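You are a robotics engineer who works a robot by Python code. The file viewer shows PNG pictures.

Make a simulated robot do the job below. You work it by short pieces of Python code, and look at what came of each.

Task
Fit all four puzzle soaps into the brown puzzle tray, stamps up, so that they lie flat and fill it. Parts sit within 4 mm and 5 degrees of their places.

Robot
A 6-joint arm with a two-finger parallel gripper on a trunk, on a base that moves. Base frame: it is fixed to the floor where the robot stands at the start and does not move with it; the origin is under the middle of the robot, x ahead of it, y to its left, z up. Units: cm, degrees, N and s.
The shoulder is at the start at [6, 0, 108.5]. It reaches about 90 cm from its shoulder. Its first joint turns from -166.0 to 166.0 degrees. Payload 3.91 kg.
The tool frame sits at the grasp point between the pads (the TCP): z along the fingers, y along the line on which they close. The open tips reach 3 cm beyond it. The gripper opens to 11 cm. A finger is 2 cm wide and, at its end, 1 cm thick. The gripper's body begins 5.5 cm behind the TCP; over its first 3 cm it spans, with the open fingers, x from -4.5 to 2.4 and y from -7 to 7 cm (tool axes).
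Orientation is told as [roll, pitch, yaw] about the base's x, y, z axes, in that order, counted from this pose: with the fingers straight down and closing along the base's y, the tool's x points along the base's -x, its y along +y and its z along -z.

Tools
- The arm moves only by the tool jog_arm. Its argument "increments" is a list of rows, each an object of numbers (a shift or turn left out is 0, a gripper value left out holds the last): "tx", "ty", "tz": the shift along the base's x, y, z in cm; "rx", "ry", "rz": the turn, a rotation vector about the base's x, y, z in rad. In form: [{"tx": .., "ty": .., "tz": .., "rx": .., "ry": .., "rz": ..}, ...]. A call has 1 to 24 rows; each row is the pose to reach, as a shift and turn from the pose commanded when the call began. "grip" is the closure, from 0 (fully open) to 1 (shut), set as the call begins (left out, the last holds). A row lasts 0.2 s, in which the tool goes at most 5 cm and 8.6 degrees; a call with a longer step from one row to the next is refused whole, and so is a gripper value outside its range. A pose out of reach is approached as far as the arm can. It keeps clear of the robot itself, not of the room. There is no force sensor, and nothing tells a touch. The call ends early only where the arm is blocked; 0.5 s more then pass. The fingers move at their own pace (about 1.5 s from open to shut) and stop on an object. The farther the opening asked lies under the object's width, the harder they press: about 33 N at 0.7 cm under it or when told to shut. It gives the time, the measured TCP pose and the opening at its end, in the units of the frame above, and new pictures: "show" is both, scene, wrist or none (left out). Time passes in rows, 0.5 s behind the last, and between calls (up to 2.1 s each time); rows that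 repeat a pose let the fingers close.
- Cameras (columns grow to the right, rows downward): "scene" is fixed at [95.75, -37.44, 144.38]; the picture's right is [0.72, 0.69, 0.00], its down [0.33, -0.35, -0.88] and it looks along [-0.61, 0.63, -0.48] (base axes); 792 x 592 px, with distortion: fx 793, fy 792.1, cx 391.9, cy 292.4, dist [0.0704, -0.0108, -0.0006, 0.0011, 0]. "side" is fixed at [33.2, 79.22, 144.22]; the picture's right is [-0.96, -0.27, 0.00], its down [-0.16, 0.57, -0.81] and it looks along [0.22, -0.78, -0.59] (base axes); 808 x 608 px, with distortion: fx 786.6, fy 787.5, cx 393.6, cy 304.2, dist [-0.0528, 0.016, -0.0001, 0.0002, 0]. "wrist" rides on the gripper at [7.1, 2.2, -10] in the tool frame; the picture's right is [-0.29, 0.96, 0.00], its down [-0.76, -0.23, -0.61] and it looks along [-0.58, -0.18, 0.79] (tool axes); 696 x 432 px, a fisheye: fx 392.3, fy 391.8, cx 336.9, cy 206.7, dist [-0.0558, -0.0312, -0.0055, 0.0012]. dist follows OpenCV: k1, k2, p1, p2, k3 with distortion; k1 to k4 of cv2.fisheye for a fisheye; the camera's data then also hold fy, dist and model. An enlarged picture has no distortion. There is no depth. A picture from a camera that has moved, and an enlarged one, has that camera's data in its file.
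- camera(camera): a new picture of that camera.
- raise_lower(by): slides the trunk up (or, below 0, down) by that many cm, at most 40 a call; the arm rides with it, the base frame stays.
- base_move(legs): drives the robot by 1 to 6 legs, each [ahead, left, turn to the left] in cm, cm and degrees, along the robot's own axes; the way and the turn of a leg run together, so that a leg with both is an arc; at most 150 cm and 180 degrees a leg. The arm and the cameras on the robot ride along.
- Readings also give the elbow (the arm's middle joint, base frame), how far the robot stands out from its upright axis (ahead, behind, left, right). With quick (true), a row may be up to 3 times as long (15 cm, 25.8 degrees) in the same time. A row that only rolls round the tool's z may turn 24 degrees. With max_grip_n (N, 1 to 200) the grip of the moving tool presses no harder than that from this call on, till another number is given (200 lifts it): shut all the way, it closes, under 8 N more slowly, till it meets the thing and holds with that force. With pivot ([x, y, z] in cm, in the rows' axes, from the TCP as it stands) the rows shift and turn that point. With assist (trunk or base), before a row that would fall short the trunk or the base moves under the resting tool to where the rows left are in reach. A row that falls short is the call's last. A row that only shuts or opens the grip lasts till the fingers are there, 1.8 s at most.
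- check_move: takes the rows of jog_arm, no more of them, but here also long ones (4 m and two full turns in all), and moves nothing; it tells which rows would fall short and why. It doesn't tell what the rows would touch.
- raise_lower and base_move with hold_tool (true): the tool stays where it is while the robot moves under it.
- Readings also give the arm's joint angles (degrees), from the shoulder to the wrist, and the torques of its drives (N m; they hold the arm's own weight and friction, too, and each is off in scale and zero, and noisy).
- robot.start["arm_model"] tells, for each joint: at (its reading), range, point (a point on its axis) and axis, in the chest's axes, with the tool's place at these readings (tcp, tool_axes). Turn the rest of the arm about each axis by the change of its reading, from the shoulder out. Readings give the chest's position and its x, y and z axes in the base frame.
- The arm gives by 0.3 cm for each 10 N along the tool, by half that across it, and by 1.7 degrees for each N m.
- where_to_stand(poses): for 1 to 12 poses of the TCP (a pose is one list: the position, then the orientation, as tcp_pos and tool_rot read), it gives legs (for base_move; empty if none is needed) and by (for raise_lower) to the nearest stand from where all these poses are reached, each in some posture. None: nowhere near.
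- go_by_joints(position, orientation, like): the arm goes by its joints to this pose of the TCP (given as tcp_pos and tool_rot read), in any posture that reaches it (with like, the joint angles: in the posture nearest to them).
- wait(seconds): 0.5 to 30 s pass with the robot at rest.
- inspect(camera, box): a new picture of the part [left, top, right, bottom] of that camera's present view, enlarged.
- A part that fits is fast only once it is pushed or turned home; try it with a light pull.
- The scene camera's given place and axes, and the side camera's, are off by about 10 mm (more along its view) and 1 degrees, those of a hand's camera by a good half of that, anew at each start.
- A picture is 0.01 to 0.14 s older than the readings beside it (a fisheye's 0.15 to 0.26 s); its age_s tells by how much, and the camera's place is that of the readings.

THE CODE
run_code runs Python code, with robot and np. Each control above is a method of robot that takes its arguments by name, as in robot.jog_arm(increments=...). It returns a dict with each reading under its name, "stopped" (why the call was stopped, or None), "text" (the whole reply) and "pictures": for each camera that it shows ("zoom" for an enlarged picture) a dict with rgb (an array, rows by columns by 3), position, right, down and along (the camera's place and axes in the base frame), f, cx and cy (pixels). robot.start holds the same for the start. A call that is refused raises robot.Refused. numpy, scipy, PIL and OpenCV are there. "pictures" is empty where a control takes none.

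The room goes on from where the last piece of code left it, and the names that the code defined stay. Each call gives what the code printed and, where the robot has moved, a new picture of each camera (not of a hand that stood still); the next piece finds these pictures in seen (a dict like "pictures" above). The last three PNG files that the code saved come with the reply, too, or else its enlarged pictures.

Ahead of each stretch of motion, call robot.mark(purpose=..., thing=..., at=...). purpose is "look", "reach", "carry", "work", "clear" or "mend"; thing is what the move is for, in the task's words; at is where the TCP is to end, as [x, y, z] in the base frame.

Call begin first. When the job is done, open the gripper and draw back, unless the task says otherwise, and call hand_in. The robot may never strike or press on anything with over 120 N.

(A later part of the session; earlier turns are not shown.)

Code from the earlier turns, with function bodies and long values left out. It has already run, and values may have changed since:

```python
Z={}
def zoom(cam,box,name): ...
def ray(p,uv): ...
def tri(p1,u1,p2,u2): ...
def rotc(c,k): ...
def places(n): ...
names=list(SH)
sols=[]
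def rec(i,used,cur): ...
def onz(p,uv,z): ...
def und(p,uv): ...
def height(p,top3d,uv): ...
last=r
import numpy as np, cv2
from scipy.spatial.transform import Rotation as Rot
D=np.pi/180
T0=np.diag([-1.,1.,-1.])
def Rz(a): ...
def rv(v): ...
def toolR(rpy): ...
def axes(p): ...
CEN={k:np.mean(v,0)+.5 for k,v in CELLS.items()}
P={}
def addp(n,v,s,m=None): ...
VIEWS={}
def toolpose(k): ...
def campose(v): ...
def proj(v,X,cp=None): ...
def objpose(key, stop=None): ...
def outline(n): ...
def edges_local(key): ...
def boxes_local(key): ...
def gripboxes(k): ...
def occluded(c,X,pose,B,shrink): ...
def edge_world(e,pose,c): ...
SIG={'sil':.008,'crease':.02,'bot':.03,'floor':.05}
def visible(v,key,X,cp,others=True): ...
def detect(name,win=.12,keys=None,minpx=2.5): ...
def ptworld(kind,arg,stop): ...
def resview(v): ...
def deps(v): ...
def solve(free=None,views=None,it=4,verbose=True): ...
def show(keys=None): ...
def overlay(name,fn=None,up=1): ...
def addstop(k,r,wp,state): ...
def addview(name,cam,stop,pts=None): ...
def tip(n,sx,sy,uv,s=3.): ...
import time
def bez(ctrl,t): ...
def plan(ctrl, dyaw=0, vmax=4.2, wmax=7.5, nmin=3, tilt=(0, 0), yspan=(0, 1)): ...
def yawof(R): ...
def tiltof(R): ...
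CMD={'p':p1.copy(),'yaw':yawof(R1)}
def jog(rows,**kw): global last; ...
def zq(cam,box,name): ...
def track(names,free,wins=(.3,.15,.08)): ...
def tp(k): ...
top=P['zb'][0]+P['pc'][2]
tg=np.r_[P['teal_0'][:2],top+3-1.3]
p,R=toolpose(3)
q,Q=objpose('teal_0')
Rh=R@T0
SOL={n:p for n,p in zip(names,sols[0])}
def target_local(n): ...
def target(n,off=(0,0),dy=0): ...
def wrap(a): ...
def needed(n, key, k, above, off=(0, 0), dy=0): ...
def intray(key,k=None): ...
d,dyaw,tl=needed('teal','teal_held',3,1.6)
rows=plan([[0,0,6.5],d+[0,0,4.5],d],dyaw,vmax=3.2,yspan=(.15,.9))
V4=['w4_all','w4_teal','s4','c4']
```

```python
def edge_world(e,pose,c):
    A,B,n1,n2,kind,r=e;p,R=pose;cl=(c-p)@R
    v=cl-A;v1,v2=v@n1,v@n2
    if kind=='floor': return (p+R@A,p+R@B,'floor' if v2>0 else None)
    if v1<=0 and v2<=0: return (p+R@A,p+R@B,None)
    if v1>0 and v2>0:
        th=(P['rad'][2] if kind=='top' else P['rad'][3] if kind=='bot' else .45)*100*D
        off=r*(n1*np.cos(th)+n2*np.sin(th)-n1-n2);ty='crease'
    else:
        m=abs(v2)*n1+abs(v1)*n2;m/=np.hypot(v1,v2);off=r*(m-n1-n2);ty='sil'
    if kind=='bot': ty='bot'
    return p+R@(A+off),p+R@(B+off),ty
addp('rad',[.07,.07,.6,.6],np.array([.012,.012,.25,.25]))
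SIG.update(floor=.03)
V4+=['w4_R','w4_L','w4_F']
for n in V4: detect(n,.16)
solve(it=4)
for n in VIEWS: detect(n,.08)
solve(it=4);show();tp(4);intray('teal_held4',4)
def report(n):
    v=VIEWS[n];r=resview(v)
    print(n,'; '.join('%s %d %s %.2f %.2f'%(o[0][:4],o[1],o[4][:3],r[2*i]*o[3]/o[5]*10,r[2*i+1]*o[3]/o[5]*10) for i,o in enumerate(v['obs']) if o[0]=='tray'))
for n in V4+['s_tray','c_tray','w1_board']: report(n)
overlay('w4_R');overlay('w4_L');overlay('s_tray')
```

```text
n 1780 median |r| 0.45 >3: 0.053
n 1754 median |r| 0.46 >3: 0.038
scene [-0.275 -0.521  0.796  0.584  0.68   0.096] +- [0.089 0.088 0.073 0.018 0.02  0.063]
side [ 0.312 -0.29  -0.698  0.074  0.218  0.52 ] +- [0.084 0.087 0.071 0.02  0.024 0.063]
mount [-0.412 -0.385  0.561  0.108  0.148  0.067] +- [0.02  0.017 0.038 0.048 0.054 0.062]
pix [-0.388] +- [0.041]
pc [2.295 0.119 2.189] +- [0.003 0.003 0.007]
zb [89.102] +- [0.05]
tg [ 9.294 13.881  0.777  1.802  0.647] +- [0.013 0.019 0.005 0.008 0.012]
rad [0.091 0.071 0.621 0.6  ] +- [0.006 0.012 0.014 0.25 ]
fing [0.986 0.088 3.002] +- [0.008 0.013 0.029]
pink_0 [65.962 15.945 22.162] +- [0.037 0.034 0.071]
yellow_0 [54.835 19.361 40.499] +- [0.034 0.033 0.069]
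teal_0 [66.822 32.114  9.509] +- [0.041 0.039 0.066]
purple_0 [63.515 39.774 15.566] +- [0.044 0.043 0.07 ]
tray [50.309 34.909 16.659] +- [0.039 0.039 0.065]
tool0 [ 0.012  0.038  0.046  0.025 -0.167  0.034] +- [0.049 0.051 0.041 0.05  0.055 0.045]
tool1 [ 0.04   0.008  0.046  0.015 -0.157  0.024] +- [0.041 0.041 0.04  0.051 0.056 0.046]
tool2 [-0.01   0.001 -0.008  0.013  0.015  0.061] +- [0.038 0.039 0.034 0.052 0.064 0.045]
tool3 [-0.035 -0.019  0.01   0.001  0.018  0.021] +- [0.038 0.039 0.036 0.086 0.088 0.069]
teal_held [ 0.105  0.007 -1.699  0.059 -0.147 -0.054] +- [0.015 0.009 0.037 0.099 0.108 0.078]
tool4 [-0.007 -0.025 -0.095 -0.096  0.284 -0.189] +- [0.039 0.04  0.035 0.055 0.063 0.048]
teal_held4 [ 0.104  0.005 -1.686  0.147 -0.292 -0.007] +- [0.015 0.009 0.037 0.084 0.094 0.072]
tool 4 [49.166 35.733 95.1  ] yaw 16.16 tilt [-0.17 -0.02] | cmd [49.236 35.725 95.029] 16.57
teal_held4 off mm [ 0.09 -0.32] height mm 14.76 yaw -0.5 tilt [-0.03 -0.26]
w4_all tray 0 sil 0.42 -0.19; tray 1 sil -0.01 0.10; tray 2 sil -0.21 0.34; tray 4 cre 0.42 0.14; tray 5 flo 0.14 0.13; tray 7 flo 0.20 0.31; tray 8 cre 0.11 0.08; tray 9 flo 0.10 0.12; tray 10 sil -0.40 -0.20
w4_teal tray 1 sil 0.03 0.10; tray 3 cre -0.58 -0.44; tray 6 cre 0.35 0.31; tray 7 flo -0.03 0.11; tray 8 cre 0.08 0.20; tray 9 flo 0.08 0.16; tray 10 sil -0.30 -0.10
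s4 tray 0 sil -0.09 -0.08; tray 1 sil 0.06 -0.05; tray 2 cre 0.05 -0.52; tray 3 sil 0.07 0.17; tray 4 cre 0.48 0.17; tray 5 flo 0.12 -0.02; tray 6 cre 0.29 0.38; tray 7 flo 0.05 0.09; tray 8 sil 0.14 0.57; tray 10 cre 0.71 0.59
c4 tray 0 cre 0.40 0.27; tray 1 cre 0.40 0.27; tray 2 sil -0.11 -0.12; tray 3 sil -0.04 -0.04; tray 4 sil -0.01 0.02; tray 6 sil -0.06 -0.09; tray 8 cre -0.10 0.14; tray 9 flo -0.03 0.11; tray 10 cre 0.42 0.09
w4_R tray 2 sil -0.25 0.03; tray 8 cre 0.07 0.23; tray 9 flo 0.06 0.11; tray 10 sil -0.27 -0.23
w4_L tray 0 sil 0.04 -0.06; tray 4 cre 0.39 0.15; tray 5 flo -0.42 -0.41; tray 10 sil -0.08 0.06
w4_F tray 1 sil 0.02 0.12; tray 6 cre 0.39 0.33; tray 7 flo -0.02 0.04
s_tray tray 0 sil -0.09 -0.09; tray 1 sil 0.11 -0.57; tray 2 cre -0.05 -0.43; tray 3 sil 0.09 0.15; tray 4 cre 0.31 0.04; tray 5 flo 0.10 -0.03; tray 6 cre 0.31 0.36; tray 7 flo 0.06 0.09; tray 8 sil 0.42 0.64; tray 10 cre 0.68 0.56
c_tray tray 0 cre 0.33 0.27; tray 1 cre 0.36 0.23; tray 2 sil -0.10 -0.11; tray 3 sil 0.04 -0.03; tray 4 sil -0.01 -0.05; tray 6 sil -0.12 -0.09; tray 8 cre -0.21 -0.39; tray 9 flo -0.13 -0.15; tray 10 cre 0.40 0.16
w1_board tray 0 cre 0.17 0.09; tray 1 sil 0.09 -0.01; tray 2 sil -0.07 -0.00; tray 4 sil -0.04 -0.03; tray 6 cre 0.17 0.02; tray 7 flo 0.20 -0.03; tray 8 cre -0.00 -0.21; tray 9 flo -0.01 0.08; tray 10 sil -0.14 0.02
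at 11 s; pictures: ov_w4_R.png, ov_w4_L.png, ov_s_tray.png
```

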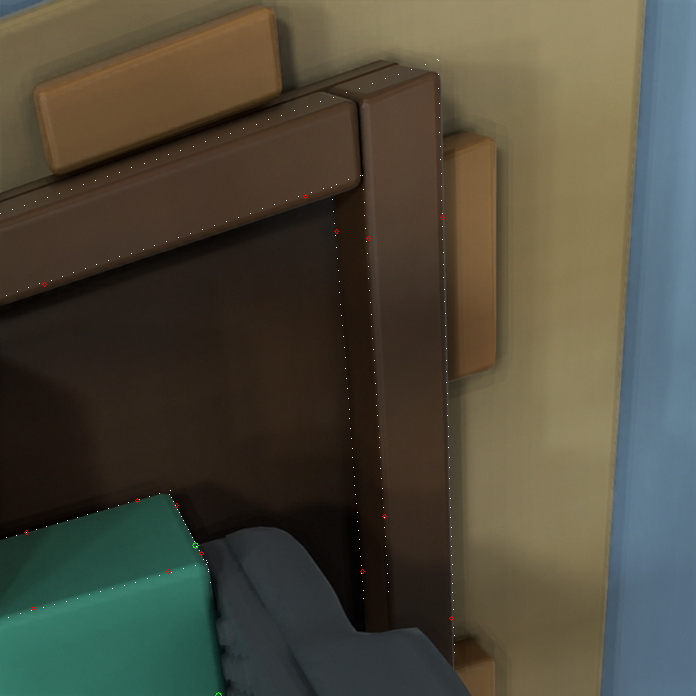

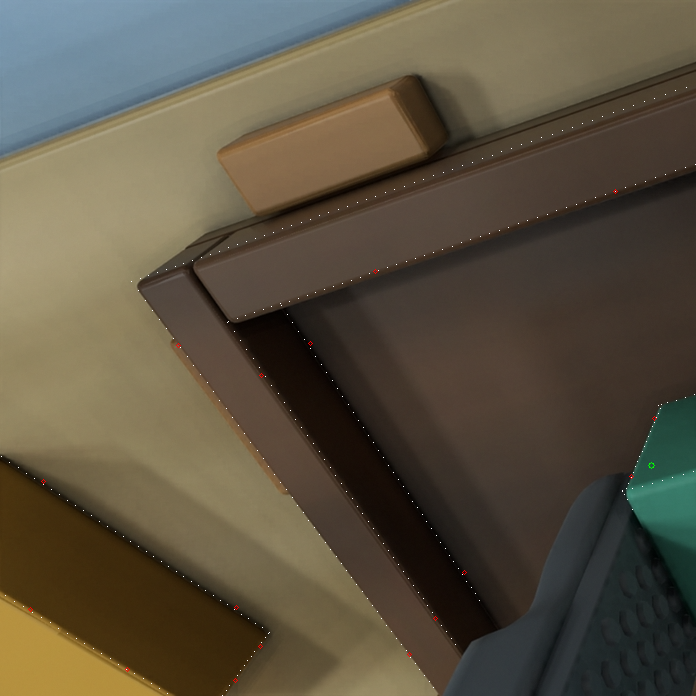

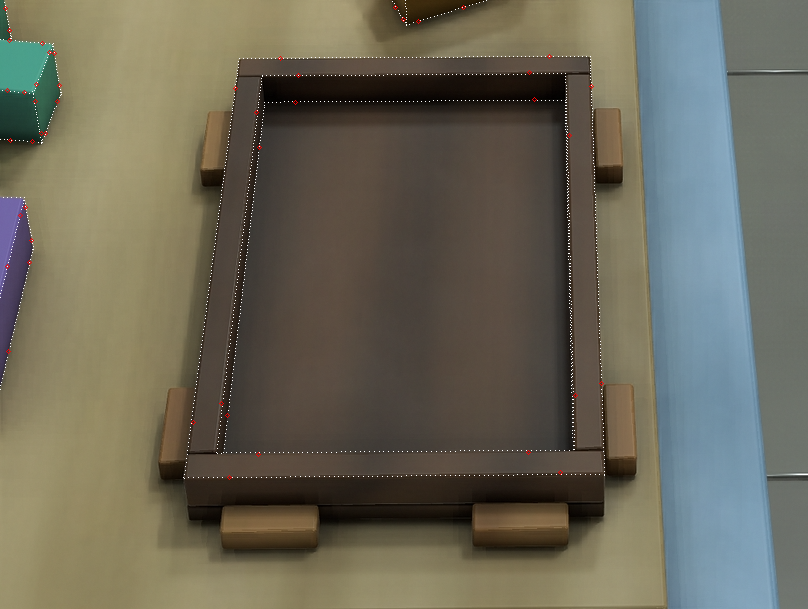

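```python
d,dyaw,tl=needed('teal','teal_held4',4,-0.03,off=(0.01,0));print(d,dyaw,tl)
robot.mark(purpose='carry',thing='teal puzzle soap',at=(toolpose(4)[0]+d).round(2).tolist())
def lower(d,dyaw,tl=(0,0),zs=(.1,.35,.65,.9,1)):
    w=Rot.from_matrix(rv([tl[0],tl[1],0])@Rz(dyaw)).as_rotvec()
    return [dict(tx=float(d[0]),ty=float(d[1]),tz=float(d[2]*f),rx=float(w[0]),ry=float(w[1]),rz=float(w[2])) for f in zs]
jog(lower(d,dyaw*.8))
def look(k,state,boxes,free,wins=(.25,.12,.07)):
    Vn=[]
    for i,(cam,b) in enumerate(boxes):
        n='%s%s_%d'%({'wrist':'w','side':'s','scene':'c'}[cam],k,i);zq(cam,b,n);addview(n,cam,k);Vn.append(n)
    addstop(k,last,Z[Vn[0]],state)
    track(Vn,['tool%s'%k]+free,wins);show(['tool%s'%k]+free);tp(k);return Vn
TB=[('wrist',[230,10,480,270]),('wrist',[370,10,560,170]),('wrist',[90,50,270,240]),('wrist',[235,190,490,310]),('side',[260,390,440,580]),('scene',[460,310,610,430])]
addp('teal_held5',P['teal_held4'],np.array([.1,.05,.1,.5,1,.5]))
V5=look(5,['pink_0','yellow_0','teal_held5','purple_0','tray'],TB,['teal_held5']);intray('teal_held5',5)
overlay(V5[0],up=2);overlay(V5[4]);overlay(V5[5])
```

```text
[-3.82544939e-04  3.14705461e-02 -1.50509040e+00] 0.5047466133461853 [-0.05309782  0.25667558]
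rows 5 cmd [49.24 35.76 93.52] 16.98 | read [49.03, 35.82, 93.74] [0.0, -0.2, 16.8] w 6.75 stopped None tq [0.12, -15.41, 0.72, -4.69, -0.04, 0.01, -0.08] trunk [-52.5, 6.5]
n 222 median |r| 0.57 >3: 0.023
[23, 8, 10, 13, 21, 36]
tool5 [-0.001  0.007 -0.041 -0.308 -0.05  -0.031] +- [0.005 0.007 0.007 0.058 0.072 0.029]
teal_held5 [ 0.098  0.006 -1.69   0.087 -0.169 -0.084] +- [0.003 0.002 0.006 0.078 0.091 0.041]
tool 5 [49.148 35.834 93.627] yaw 16.82 tilt [-0.3  -0.25] | cmd [49.236 35.756 93.524] 16.98
teal_held5 off mm [0.2  0.67] height mm -0.01 yaw 0.08 tilt [-0.27 -0.32]
at 12 s; pictures: scene, wrist, side, ov_w5_0.png, ov_s5_4.png, ov_c5_5.png
```

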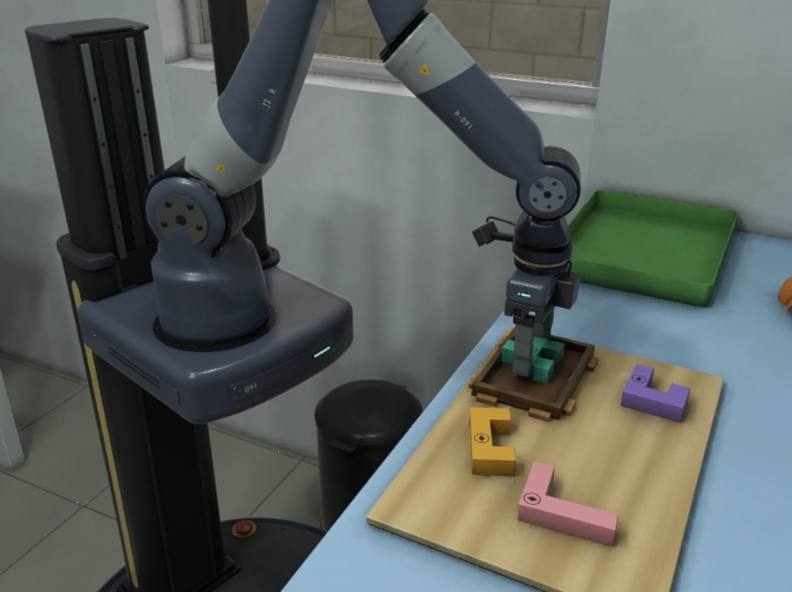

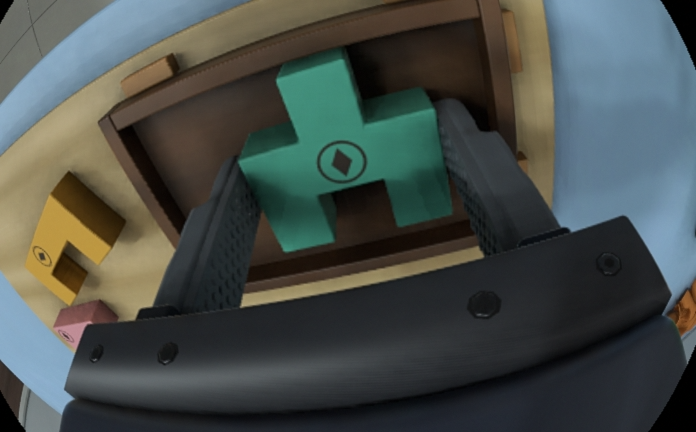

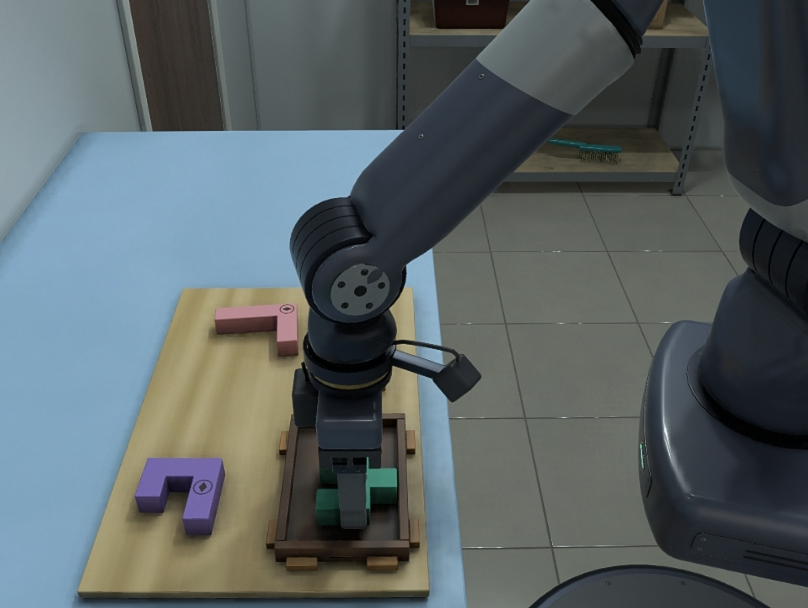

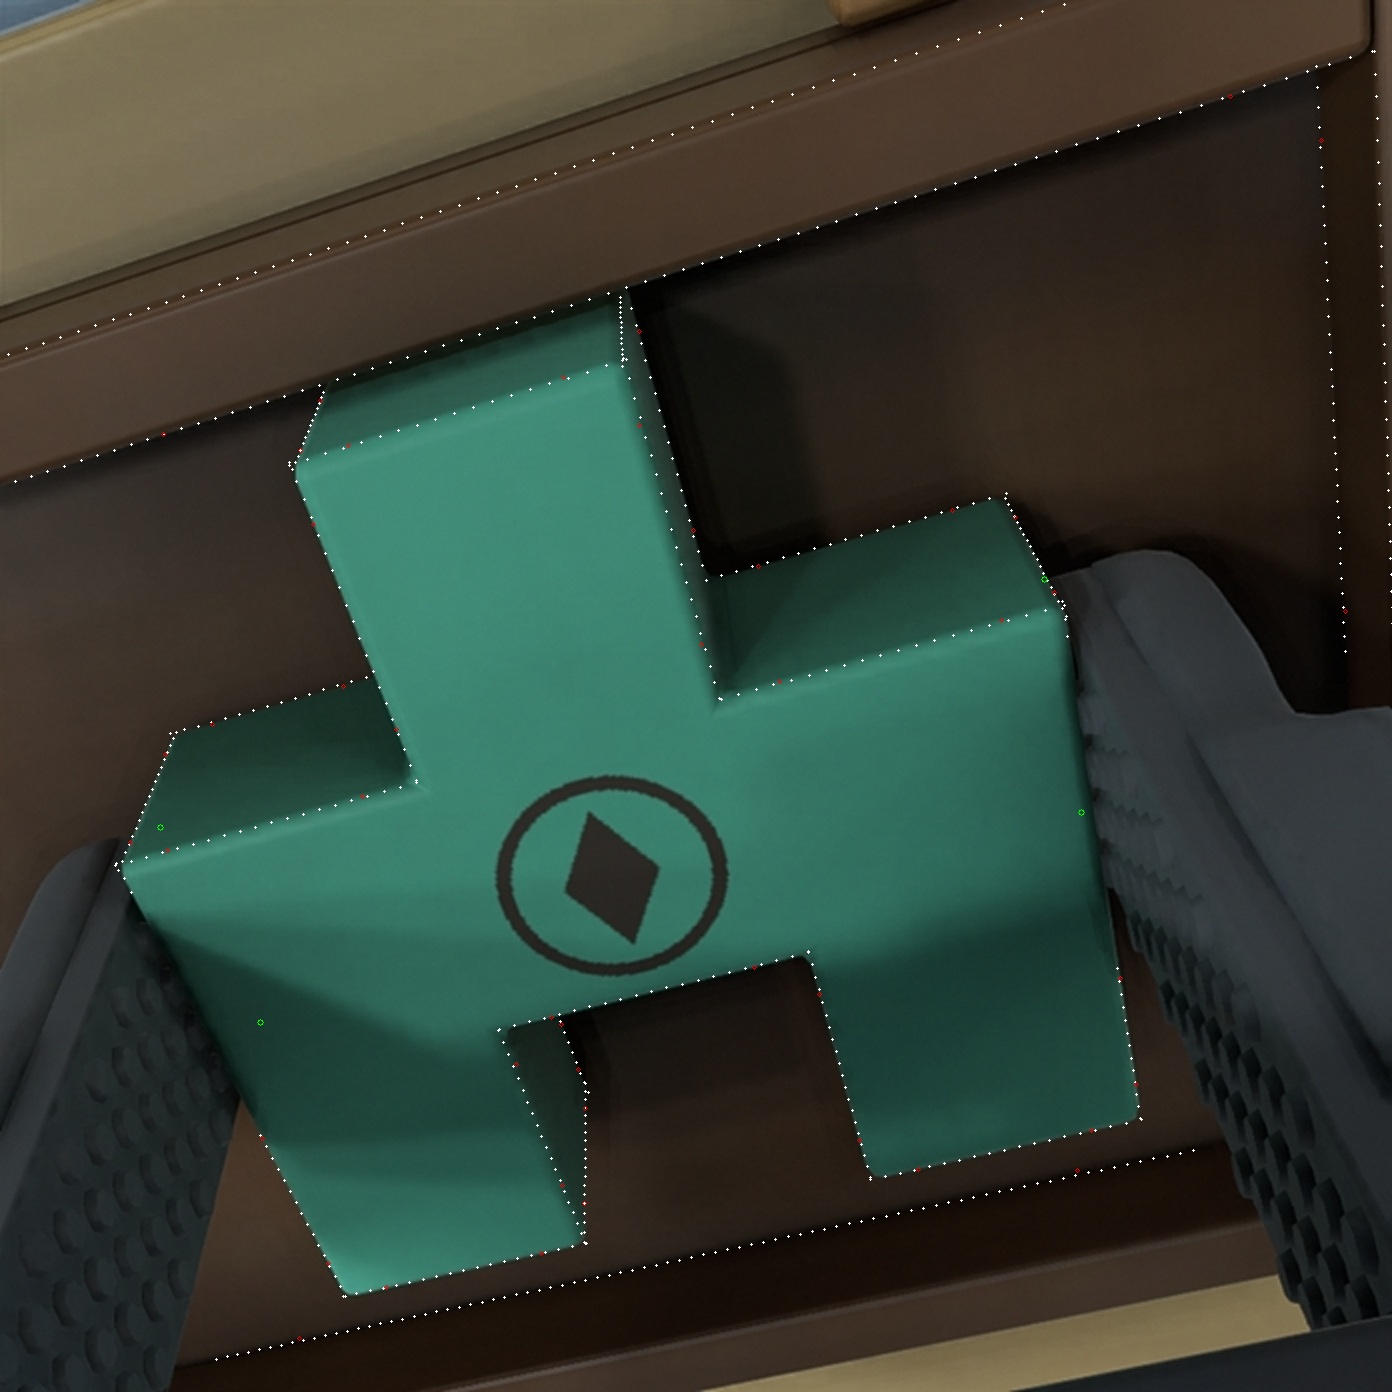

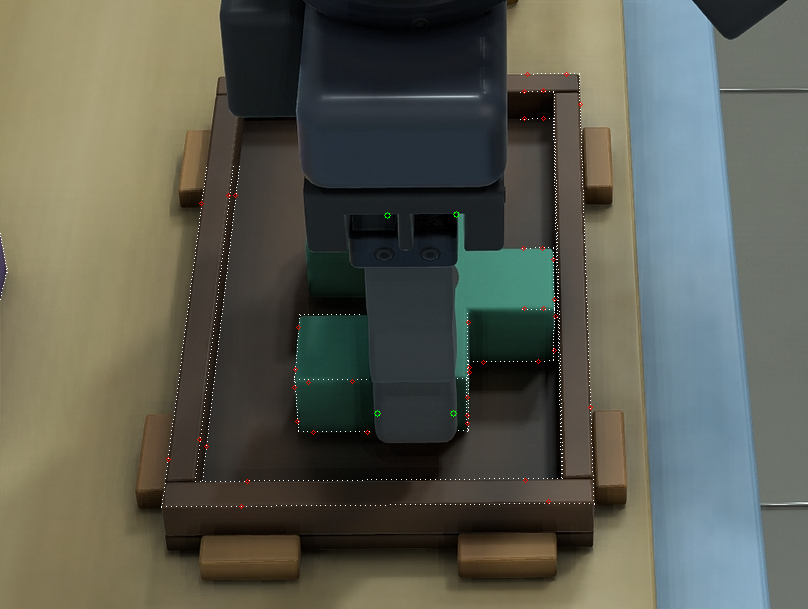

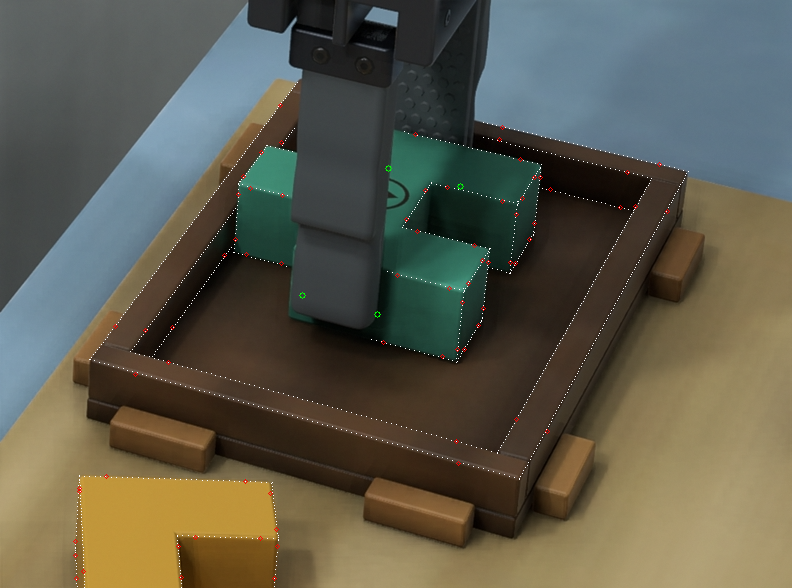

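```python
def ease(u,a=.3):
    u=np.clip(u,0,1);v=1/(1-a)
    return np.where(u<a,v*u*u/(2*a),np.where(u>1-a,1-v*(1-u)**2/(2*a),v*(u-a/2)))
def arc(d,dyaw,h,lead=2,tail=2,vmax=3.5,wmax=8.3,up=5,down=5,a=.25,tilt=(0,0)):
    # rise by h, travel and turn, sink: all blended
    for n in range(lead+tail+3,25):
        i=np.arange(1,n+1);e=ease((i-lead)/(n-lead-tail),a)
        z=h*ease(i/up,.35)+(d[2]-h)*ease((i-(n-down))/down,.45)
        Q=np.c_[e*d[0],e*d[1],z];Y=e*dyaw
        if n>=up+down-1 and np.linalg.norm(np.diff(np.r_[[np.zeros(3)],Q],axis=0),axis=1).max()<=vmax and abs(np.diff(np.r_[0,Y])).max()<=wmax: break
    else: raise ValueError('too long')
    rows=[]
    for q,y,f in zip(Q,Y,e):
        w=Rot.from_matrix(rv([tilt[0]*f,tilt[1]*f,0])@Rz(y)).as_rotvec()
        rows.append(dict(tx=float(q[0]),ty=float(q[1]),tz=float(q[2]),rx=float(w[0]),ry=float(w[1]),rz=float(w[2])))
    print(np.c_[Q,Y].round(1).tolist())
    return rows
def grasp_pose(n,uv,rel,depth):
    q,Q=objpose(n+'_0');l=np.array(uv)-CEN[n]*P['pc'][0]
    return q+Q@np.r_[l,3-depth],wrap(P[n+'_0'][2]+rel)
pp=P['pc'][0];BIAS=np.array([-.07,.05,.16])
g,gy=grasp_pose('purple',[1.5*pp,.5*pp-.15],-90,.8)
rows=arc(g-BIAS-CMD['p'],gy-CMD['yaw'],4.0,up=4,down=5,tail=2)
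print(g,gy,robot.check_move(increments=rows)['text'])
robot.mark(purpose='clear',thing='teal puzzle soap',at=toolpose(5)[0].round(2).tolist())
jog([dict(tx=0)],grip=1-8.0/11)
robot.mark(purpose='reach',thing='purple puzzle soap',at=g.round(2).tolist())
jog(rows)
q,Q=objpose('teal_held5',5);addp('teal_in',[q[0],q[1],yawof(Q@T0)],np.array([.3,.3,2]))
V6=look(6,['pink_0','yellow_0','teal_in','purple_0','tray'],[('wrist',[220,0,490,240]),('wrist',[440,20,690,260]),('side',[265,400,430,575]),('scene',[465,315,605,425]),('side',[110,400,260,550])],['teal_in']);intray('teal_in')
overlay(V6[0]);overlay(V6[2]);overlay(V6[3])
```

```text
[[0.0, 0.0, 0.5, -0.0], [0.0, 0.0, 2.0, -0.0], [0.2, 0.0, 3.5, -1.1], [0.7, 0.1, 4.0, -4.3], [1.6, 0.3, 4.0, -9.8], [2.9, 0.5, 4.0, -17.3], [4.2, 0.7, 4.0, -25.4], [5.6, 0.9, 4.0, -33.5], [6.9, 1.1, 4.0, -41.6], [8.3, 1.3, 4.0, -49.8], [9.6, 1.6, 4.0, -57.9], [11.0, 1.8, 4.0, -66.0], [12.3, 2.0, 4.0, -74.1], [13.6, 2.2, 4.0, -81.7], [14.4, 2.3, 3.7, -87.1], [15.0, 2.4, 2.6, -90.3], [15.2, 2.5, 1.2, -91.4], [15.2, 2.5, 0.1, -91.4], [15.2, 2.5, -0.2, -91.4]]
[64.33410298 38.25777309 93.49113539] -74.43400463850851 every row is in reach
rows 1 cmd [49.24 35.76 93.52] 16.98 | read [49.01, 35.83, 93.7] [0.0, -0.1, 16.9] w 7.94 stopped None tq [0.99, -16.05, 0.57, -5.18, -0.03, 0.18, -0.15] trunk [-52.5, 6.5]
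rows 19 cmd [64.4  38.21 93.33] -74.43 | read [64.43, 38.17, 93.48] [0.0, -0.1, -74.2] w 7.94 stopped None tq [0.71, -22.15, 0.66, -5.97, -0.07, -0.02, -0.15] trunk [-52.5, 6.5]
n 180 median |r| 0.66 >3: 0.078
[14, 12, 30, 34, 16]
tool6 [-0.057 -0.018  0.03  -0.074  0.02   0.018] +- [0.006 0.008 0.011 0.092 0.086 0.063]
teal_in [49.226 35.887 16.781] +- [0.003 0.005 0.051]
tool 6 [64.418 38.25  93.478] yaw -74.17 tilt [-0.21  0.01] | cmd [64.404 38.208 93.331] -74.43
teal_in off mm [0.08 1.  ] height mm 0.0 yaw 0.12 tilt [-0.  0.]
at 18 s; pictures: scene, wrist, side, ov_w6_0.png, ov_s6_2.png, ov_c6_3.png
```

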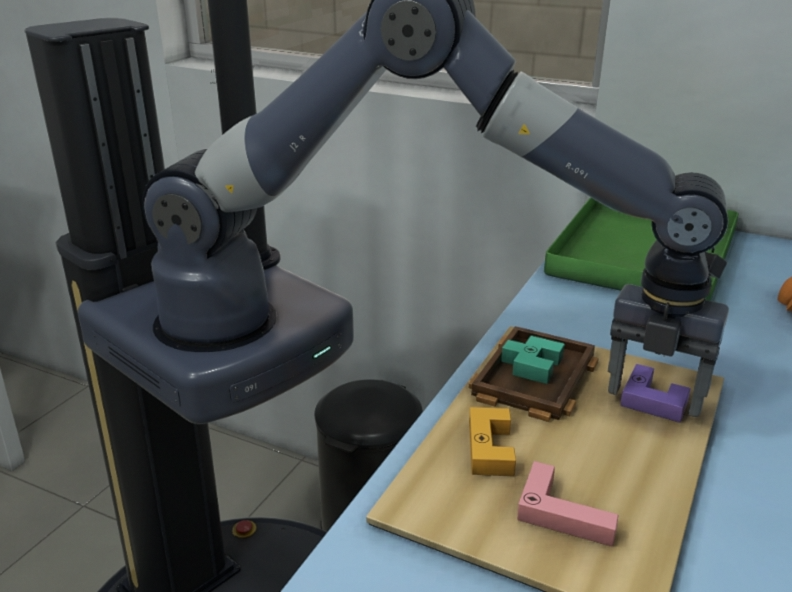

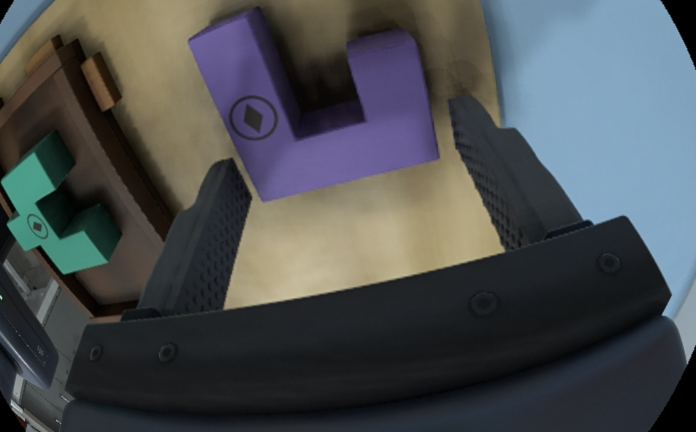

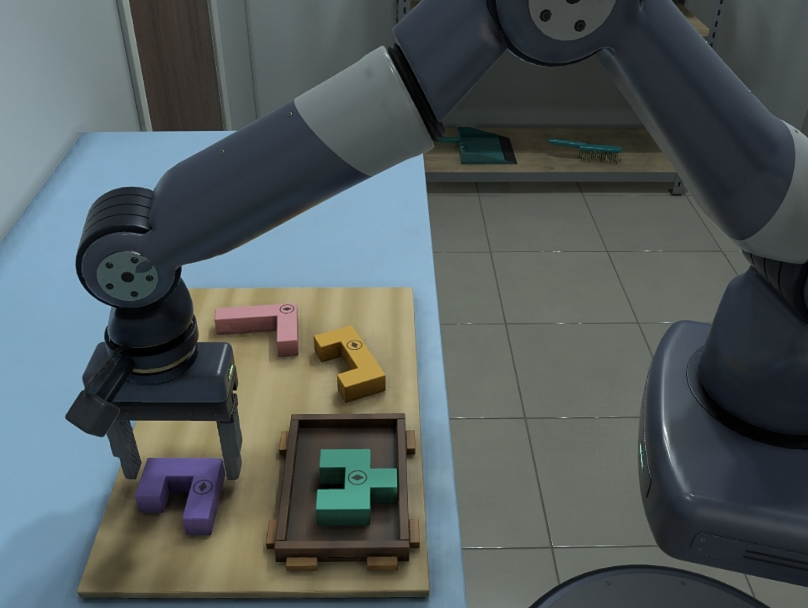

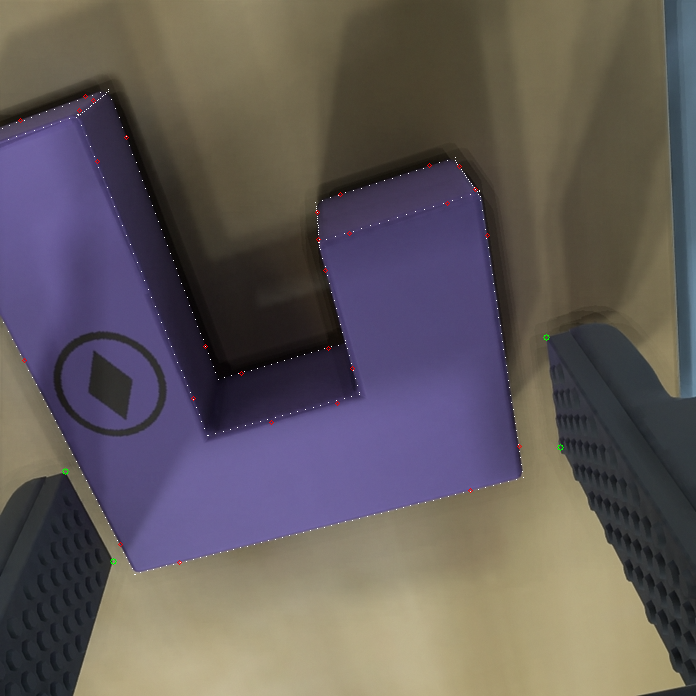

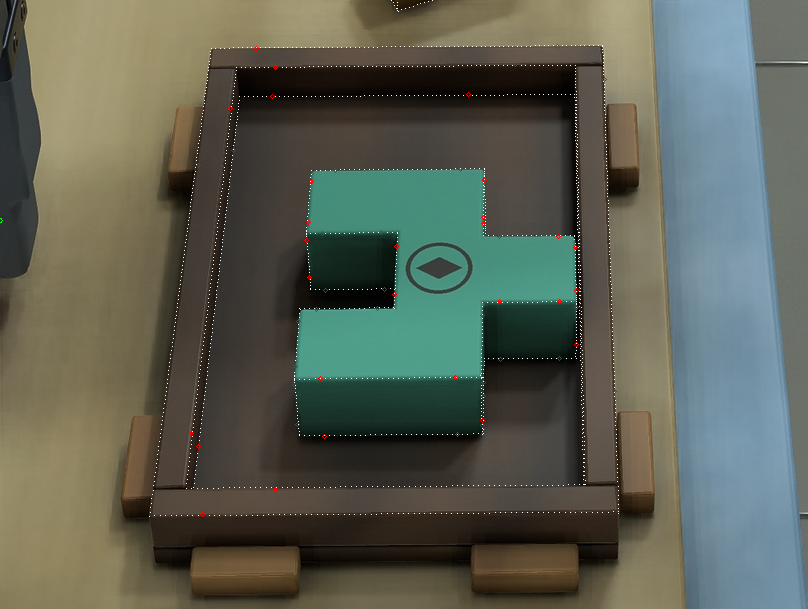

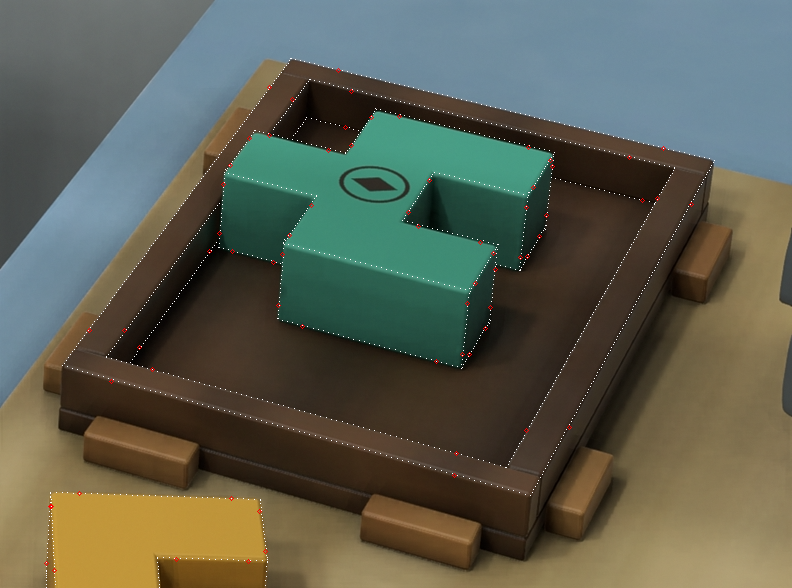

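```python
jog([dict(tx=0)],grip=1,max_grip_n=25)
def held_from(key,src,k,newkey,s=(.3,.1,.3,.5,1,.5)):
    p,R=toolpose(k);q,Q=objpose(src);Rh=R@T0
    v=np.r_[Rh.T@(q-p),0,0,round(wrap(yawof(Q@T0)-yawof(R))/90)*90.];addp(newkey,v,np.array(s))
held_from('purple','purple_0',6,'purple_held')
V7=look(7,['pink_0','yellow_0','teal_in','purple_held','tray'],[('wrist',[175,0,460,215]),('wrist',[0,30,180,320]),('side',[110,400,260,550]),('scene',[590,340,725,440])],['purple_held'])
q,Q=objpose('purple_held',7);print(q,yawof(Q@T0))
t=time.time();solve(it=3);print(time.time()-t);show([k for k in P if not k.startswith('tool')]);intray('teal_in');intray('teal_held5',5)
overlay(V7[0]);overlay(V7[1])
```

```text
rows 1 cmd [64.4  38.21 93.33] -74.43 | read [64.38, 38.15, 93.49] [-0.1, -0.1, -74.7] w 6.74 stopped None tq [0.21, -21.23, 0.6, -6.51, -0.12, 0.17, -0.09] trunk [-52.5, 6.5]
n 146 median |r| 0.65 >3: 0.027
[16, 28, 17, 12]
tool7 [-0.087  0.014  0.047  0.049 -0.173 -0.038] +- [0.004 0.007 0.009 0.058 0.037 0.026]
purple_held [-1.7440e+00 -3.7600e-01 -2.1630e+00  8.4000e-02  5.1300e-01  9.0006e+01] +- [0.005 0.003 0.008 0.102 0.122 0.054]
tool 7 [64.315 38.201 93.472] yaw -74.71 tilt [-0.1  -0.11] | cmd [64.404 38.208 93.331] -74.43
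[63.49643095 39.78030012 91.30421144] 15.292517953391625
n 2334 median |r| 0.5 >3: 0.035
18.58903408050537
scene [-0.276 -0.564  0.784  0.596  0.687  0.065] +- [0.081 0.08  0.067 0.016 0.017 0.056]
side [ 0.357 -0.283 -0.68   0.081  0.233  0.505] +- [0.068 0.067 0.065 0.017 0.021 0.056]
mount [-0.41  -0.383  0.555  0.11   0.15   0.077] +- [0.018 0.015 0.035 0.04  0.046 0.056]
pix [-0.387] +- [0.039]
pc [2.296 0.116 2.182] +- [0.002 0.002 0.005]
zb [89.102] +- [0.042]
tg [ 9.304 13.896  0.772  1.797  0.615] +- [0.011 0.016 0.004 0.007 0.005]
rad [0.094 0.072 0.596 0.6  ] +- [0.005 0.011 0.011 0.25 ]
fing [0.986 0.09  3.002] +- [0.008 0.012 0.028]
pink_0 [65.98  15.938 22.138] +- [0.029 0.029 0.064]
yellow_0 [54.85  19.359 40.483] +- [0.027 0.027 0.062]
teal_0 [66.846 32.111  9.495] +- [0.029 0.028 0.06 ]
purple_0 [63.541 39.775 15.556] +- [0.031 0.03  0.061]
tray [50.327 34.913 16.645] +- [0.029 0.029 0.057]
teal_held [ 0.106  0.006 -1.699  0.049 -0.155 -0.069] +- [0.014 0.008 0.034 0.098 0.108 0.074]
teal_held4 [ 0.106  0.003 -1.687  0.147 -0.328 -0.023] +- [0.013 0.008 0.033 0.08  0.091 0.067]
teal_held5 [ 0.1    0.004 -1.692  0.078 -0.181 -0.102] +- [0.013 0.008 0.034 0.085 0.097 0.069]
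teal_in [49.252 35.873 16.768] +- [0.029 0.03  0.068]
purple_held [-1.7450e+00 -3.7700e-01 -2.1580e+00  4.0000e-02  4.6400e-01  8.9988e+01] +- [0.014 0.009 0.034 0.107 0.126 0.077]
teal_in off mm [0.1 0.8] height mm -0.0 yaw 0.12 tilt [-0.  0.]
teal_held5 off mm [0.23 0.68] height mm 0.32 yaw 0.08 tilt [-0.27 -0.33]
at 19 s; pictures: scene, wrist, side, ov_w7_0.png, ov_w7_1.png
```

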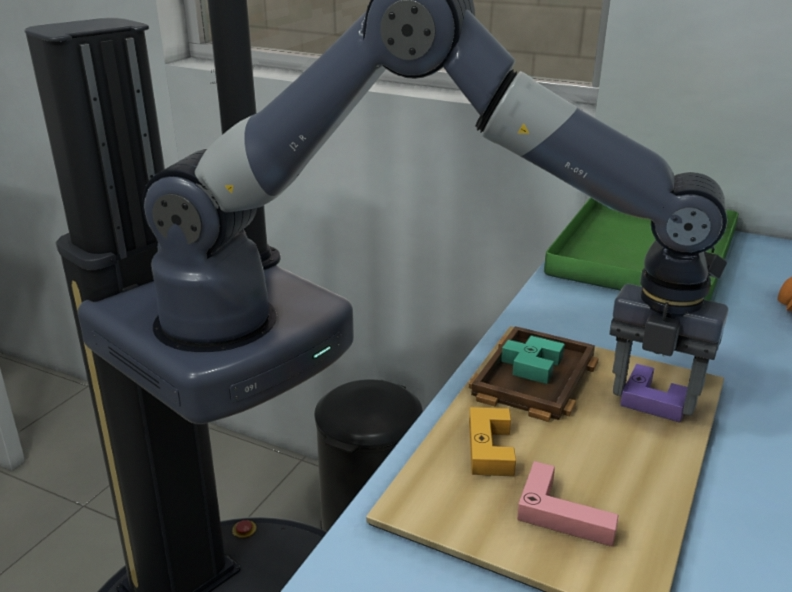

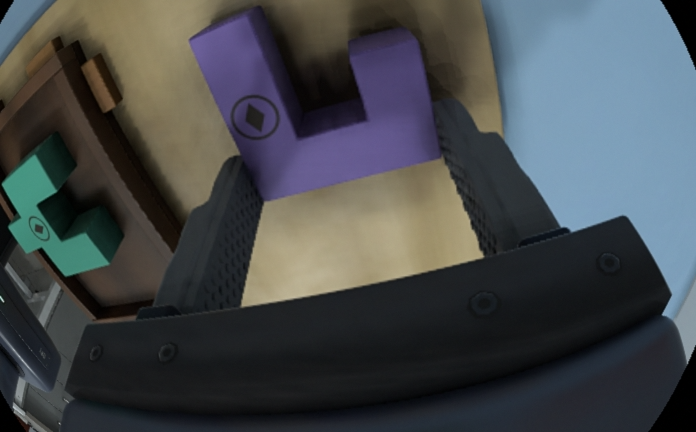

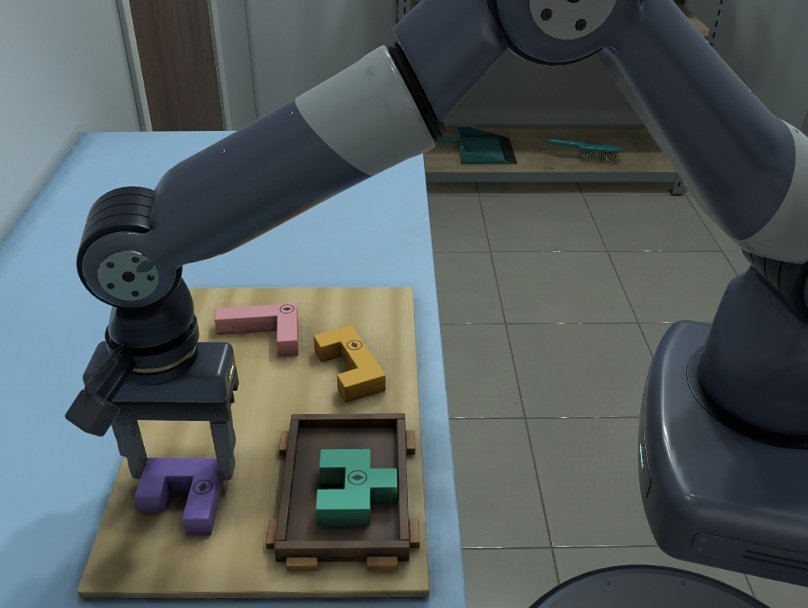

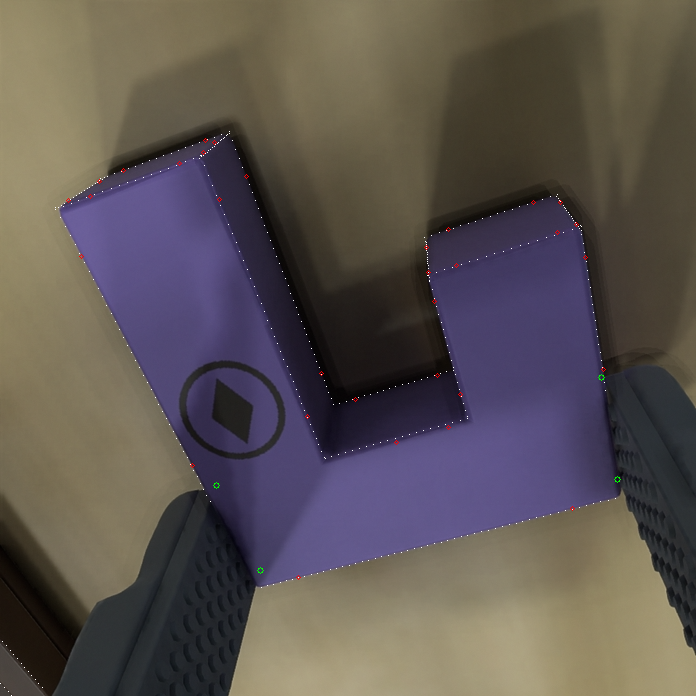

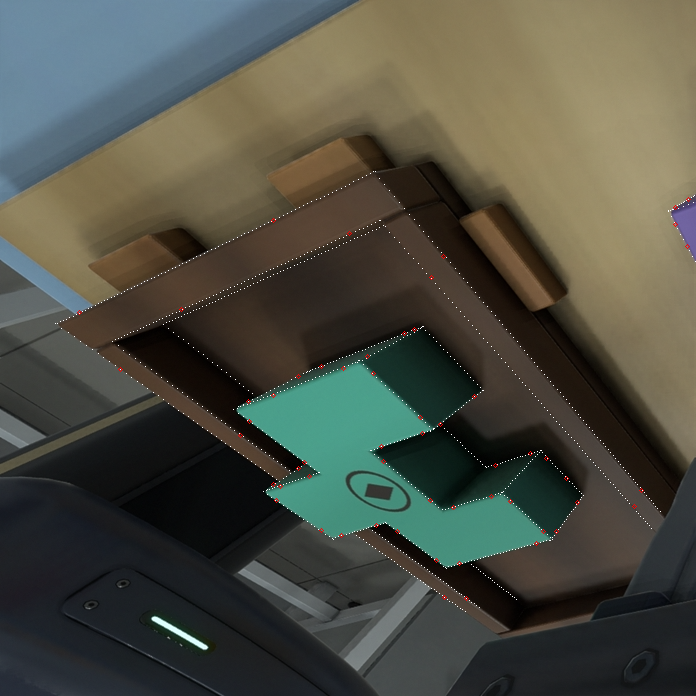

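```python
d,dyaw,tl=needed('purple','purple_held',7,2.182+.45,off=(0.005,.06));print(d,dyaw,tl)
robot.mark(purpose='carry',thing='purple puzzle soap',at=(toolpose(7)[0]+d-[0,0,2.63]).round(2).tolist())
jog(arc(d+[0,0,.03],dyaw-.1,4.8,lead=1,tail=1,up=5,down=4))
addp('purple_held8',P['purple_held'],np.array([.1,.05,.1,.5,1.5,.5]))
TB2=[('wrist',[175,0,460,215]),('wrist',[380,0,600,170]),('wrist',[60,0,260,200]),('wrist',[240,130,480,290]),('side',[260,390,440,580]),('scene',[460,310,610,430])]
V8=look(8,['pink_0','yellow_0','teal_in','purple_held8','tray'],TB2,['purple_held8'],wins=(.35,.15,.07));intray('purple_held8',8)
overlay(V8[0],up=2);overlay(V8[4]);overlay(V8[5])
```

```text
[-10.21007203  -3.29005964   3.24411404] 91.32876697346273 [-0.09347346 -0.38280952]
[[-0.0, -0.0, 0.4, 0.0], [-0.1, -0.0, 1.7, 1.1], [-0.5, -0.2, 3.1, 4.3], [-1.1, -0.4, 4.4, 9.7], [-1.9, -0.6, 4.8, 17.2], [-2.8, -0.9, 4.8, 25.3], [-3.7, -1.2, 4.8, 33.5], [-4.7, -1.5, 4.8, 41.6], [-5.6, -1.8, 4.8, 49.7], [-6.5, -2.1, 4.8, 57.8], [-7.4, -2.4, 4.8, 65.9], [-8.3, -2.7, 4.8, 74.0], [-9.1, -2.9, 4.8, 81.5], [-9.7, -3.1, 4.6, 86.9], [-10.1, -3.3, 4.0, 90.1], [-10.2, -3.3, 3.5, 91.2], [-10.2, -3.3, 3.3, 91.2]]
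rows 17 cmd [54.19 34.92 96.61] 16.79 | read [54.15, 34.92, 96.73] [0.0, -0.1, 16.8] w 6.74 stopped None tq [0.21, -17.05, 0.48, -6.17, -0.08, 0.13, -0.07] trunk [-52.5, 6.5]
n 322 median |r| 0.49 >3: 0.016
[27, 18, 24, 7, 45, 40]
tool8 [-0.01  -0.006  0.092 -0.083  0.063 -0.065] +- [0.005 0.004 0.006 0.027 0.051 0.012]
purple_held8 [-1.7510e+00 -3.8100e-01 -2.1870e+00  1.6100e-01 -3.5000e-02  8.9999e+01] +- [0.003 0.003 0.005 0.091 0.104 0.044]
tool 8 [54.167 34.963 96.697] yaw 16.75 tilt [-0.03 -0.  ] | cmd [54.194 34.918 96.605] 16.79
purple_held8 off mm [0.3  0.93] height mm 26.1 yaw 0.11 tilt [ 0.13 -0.03]
at 23 s; pictures: scene, wrist, side, ov_w8_0.png, ov_s8_4.png, ov_c8_5.png
```

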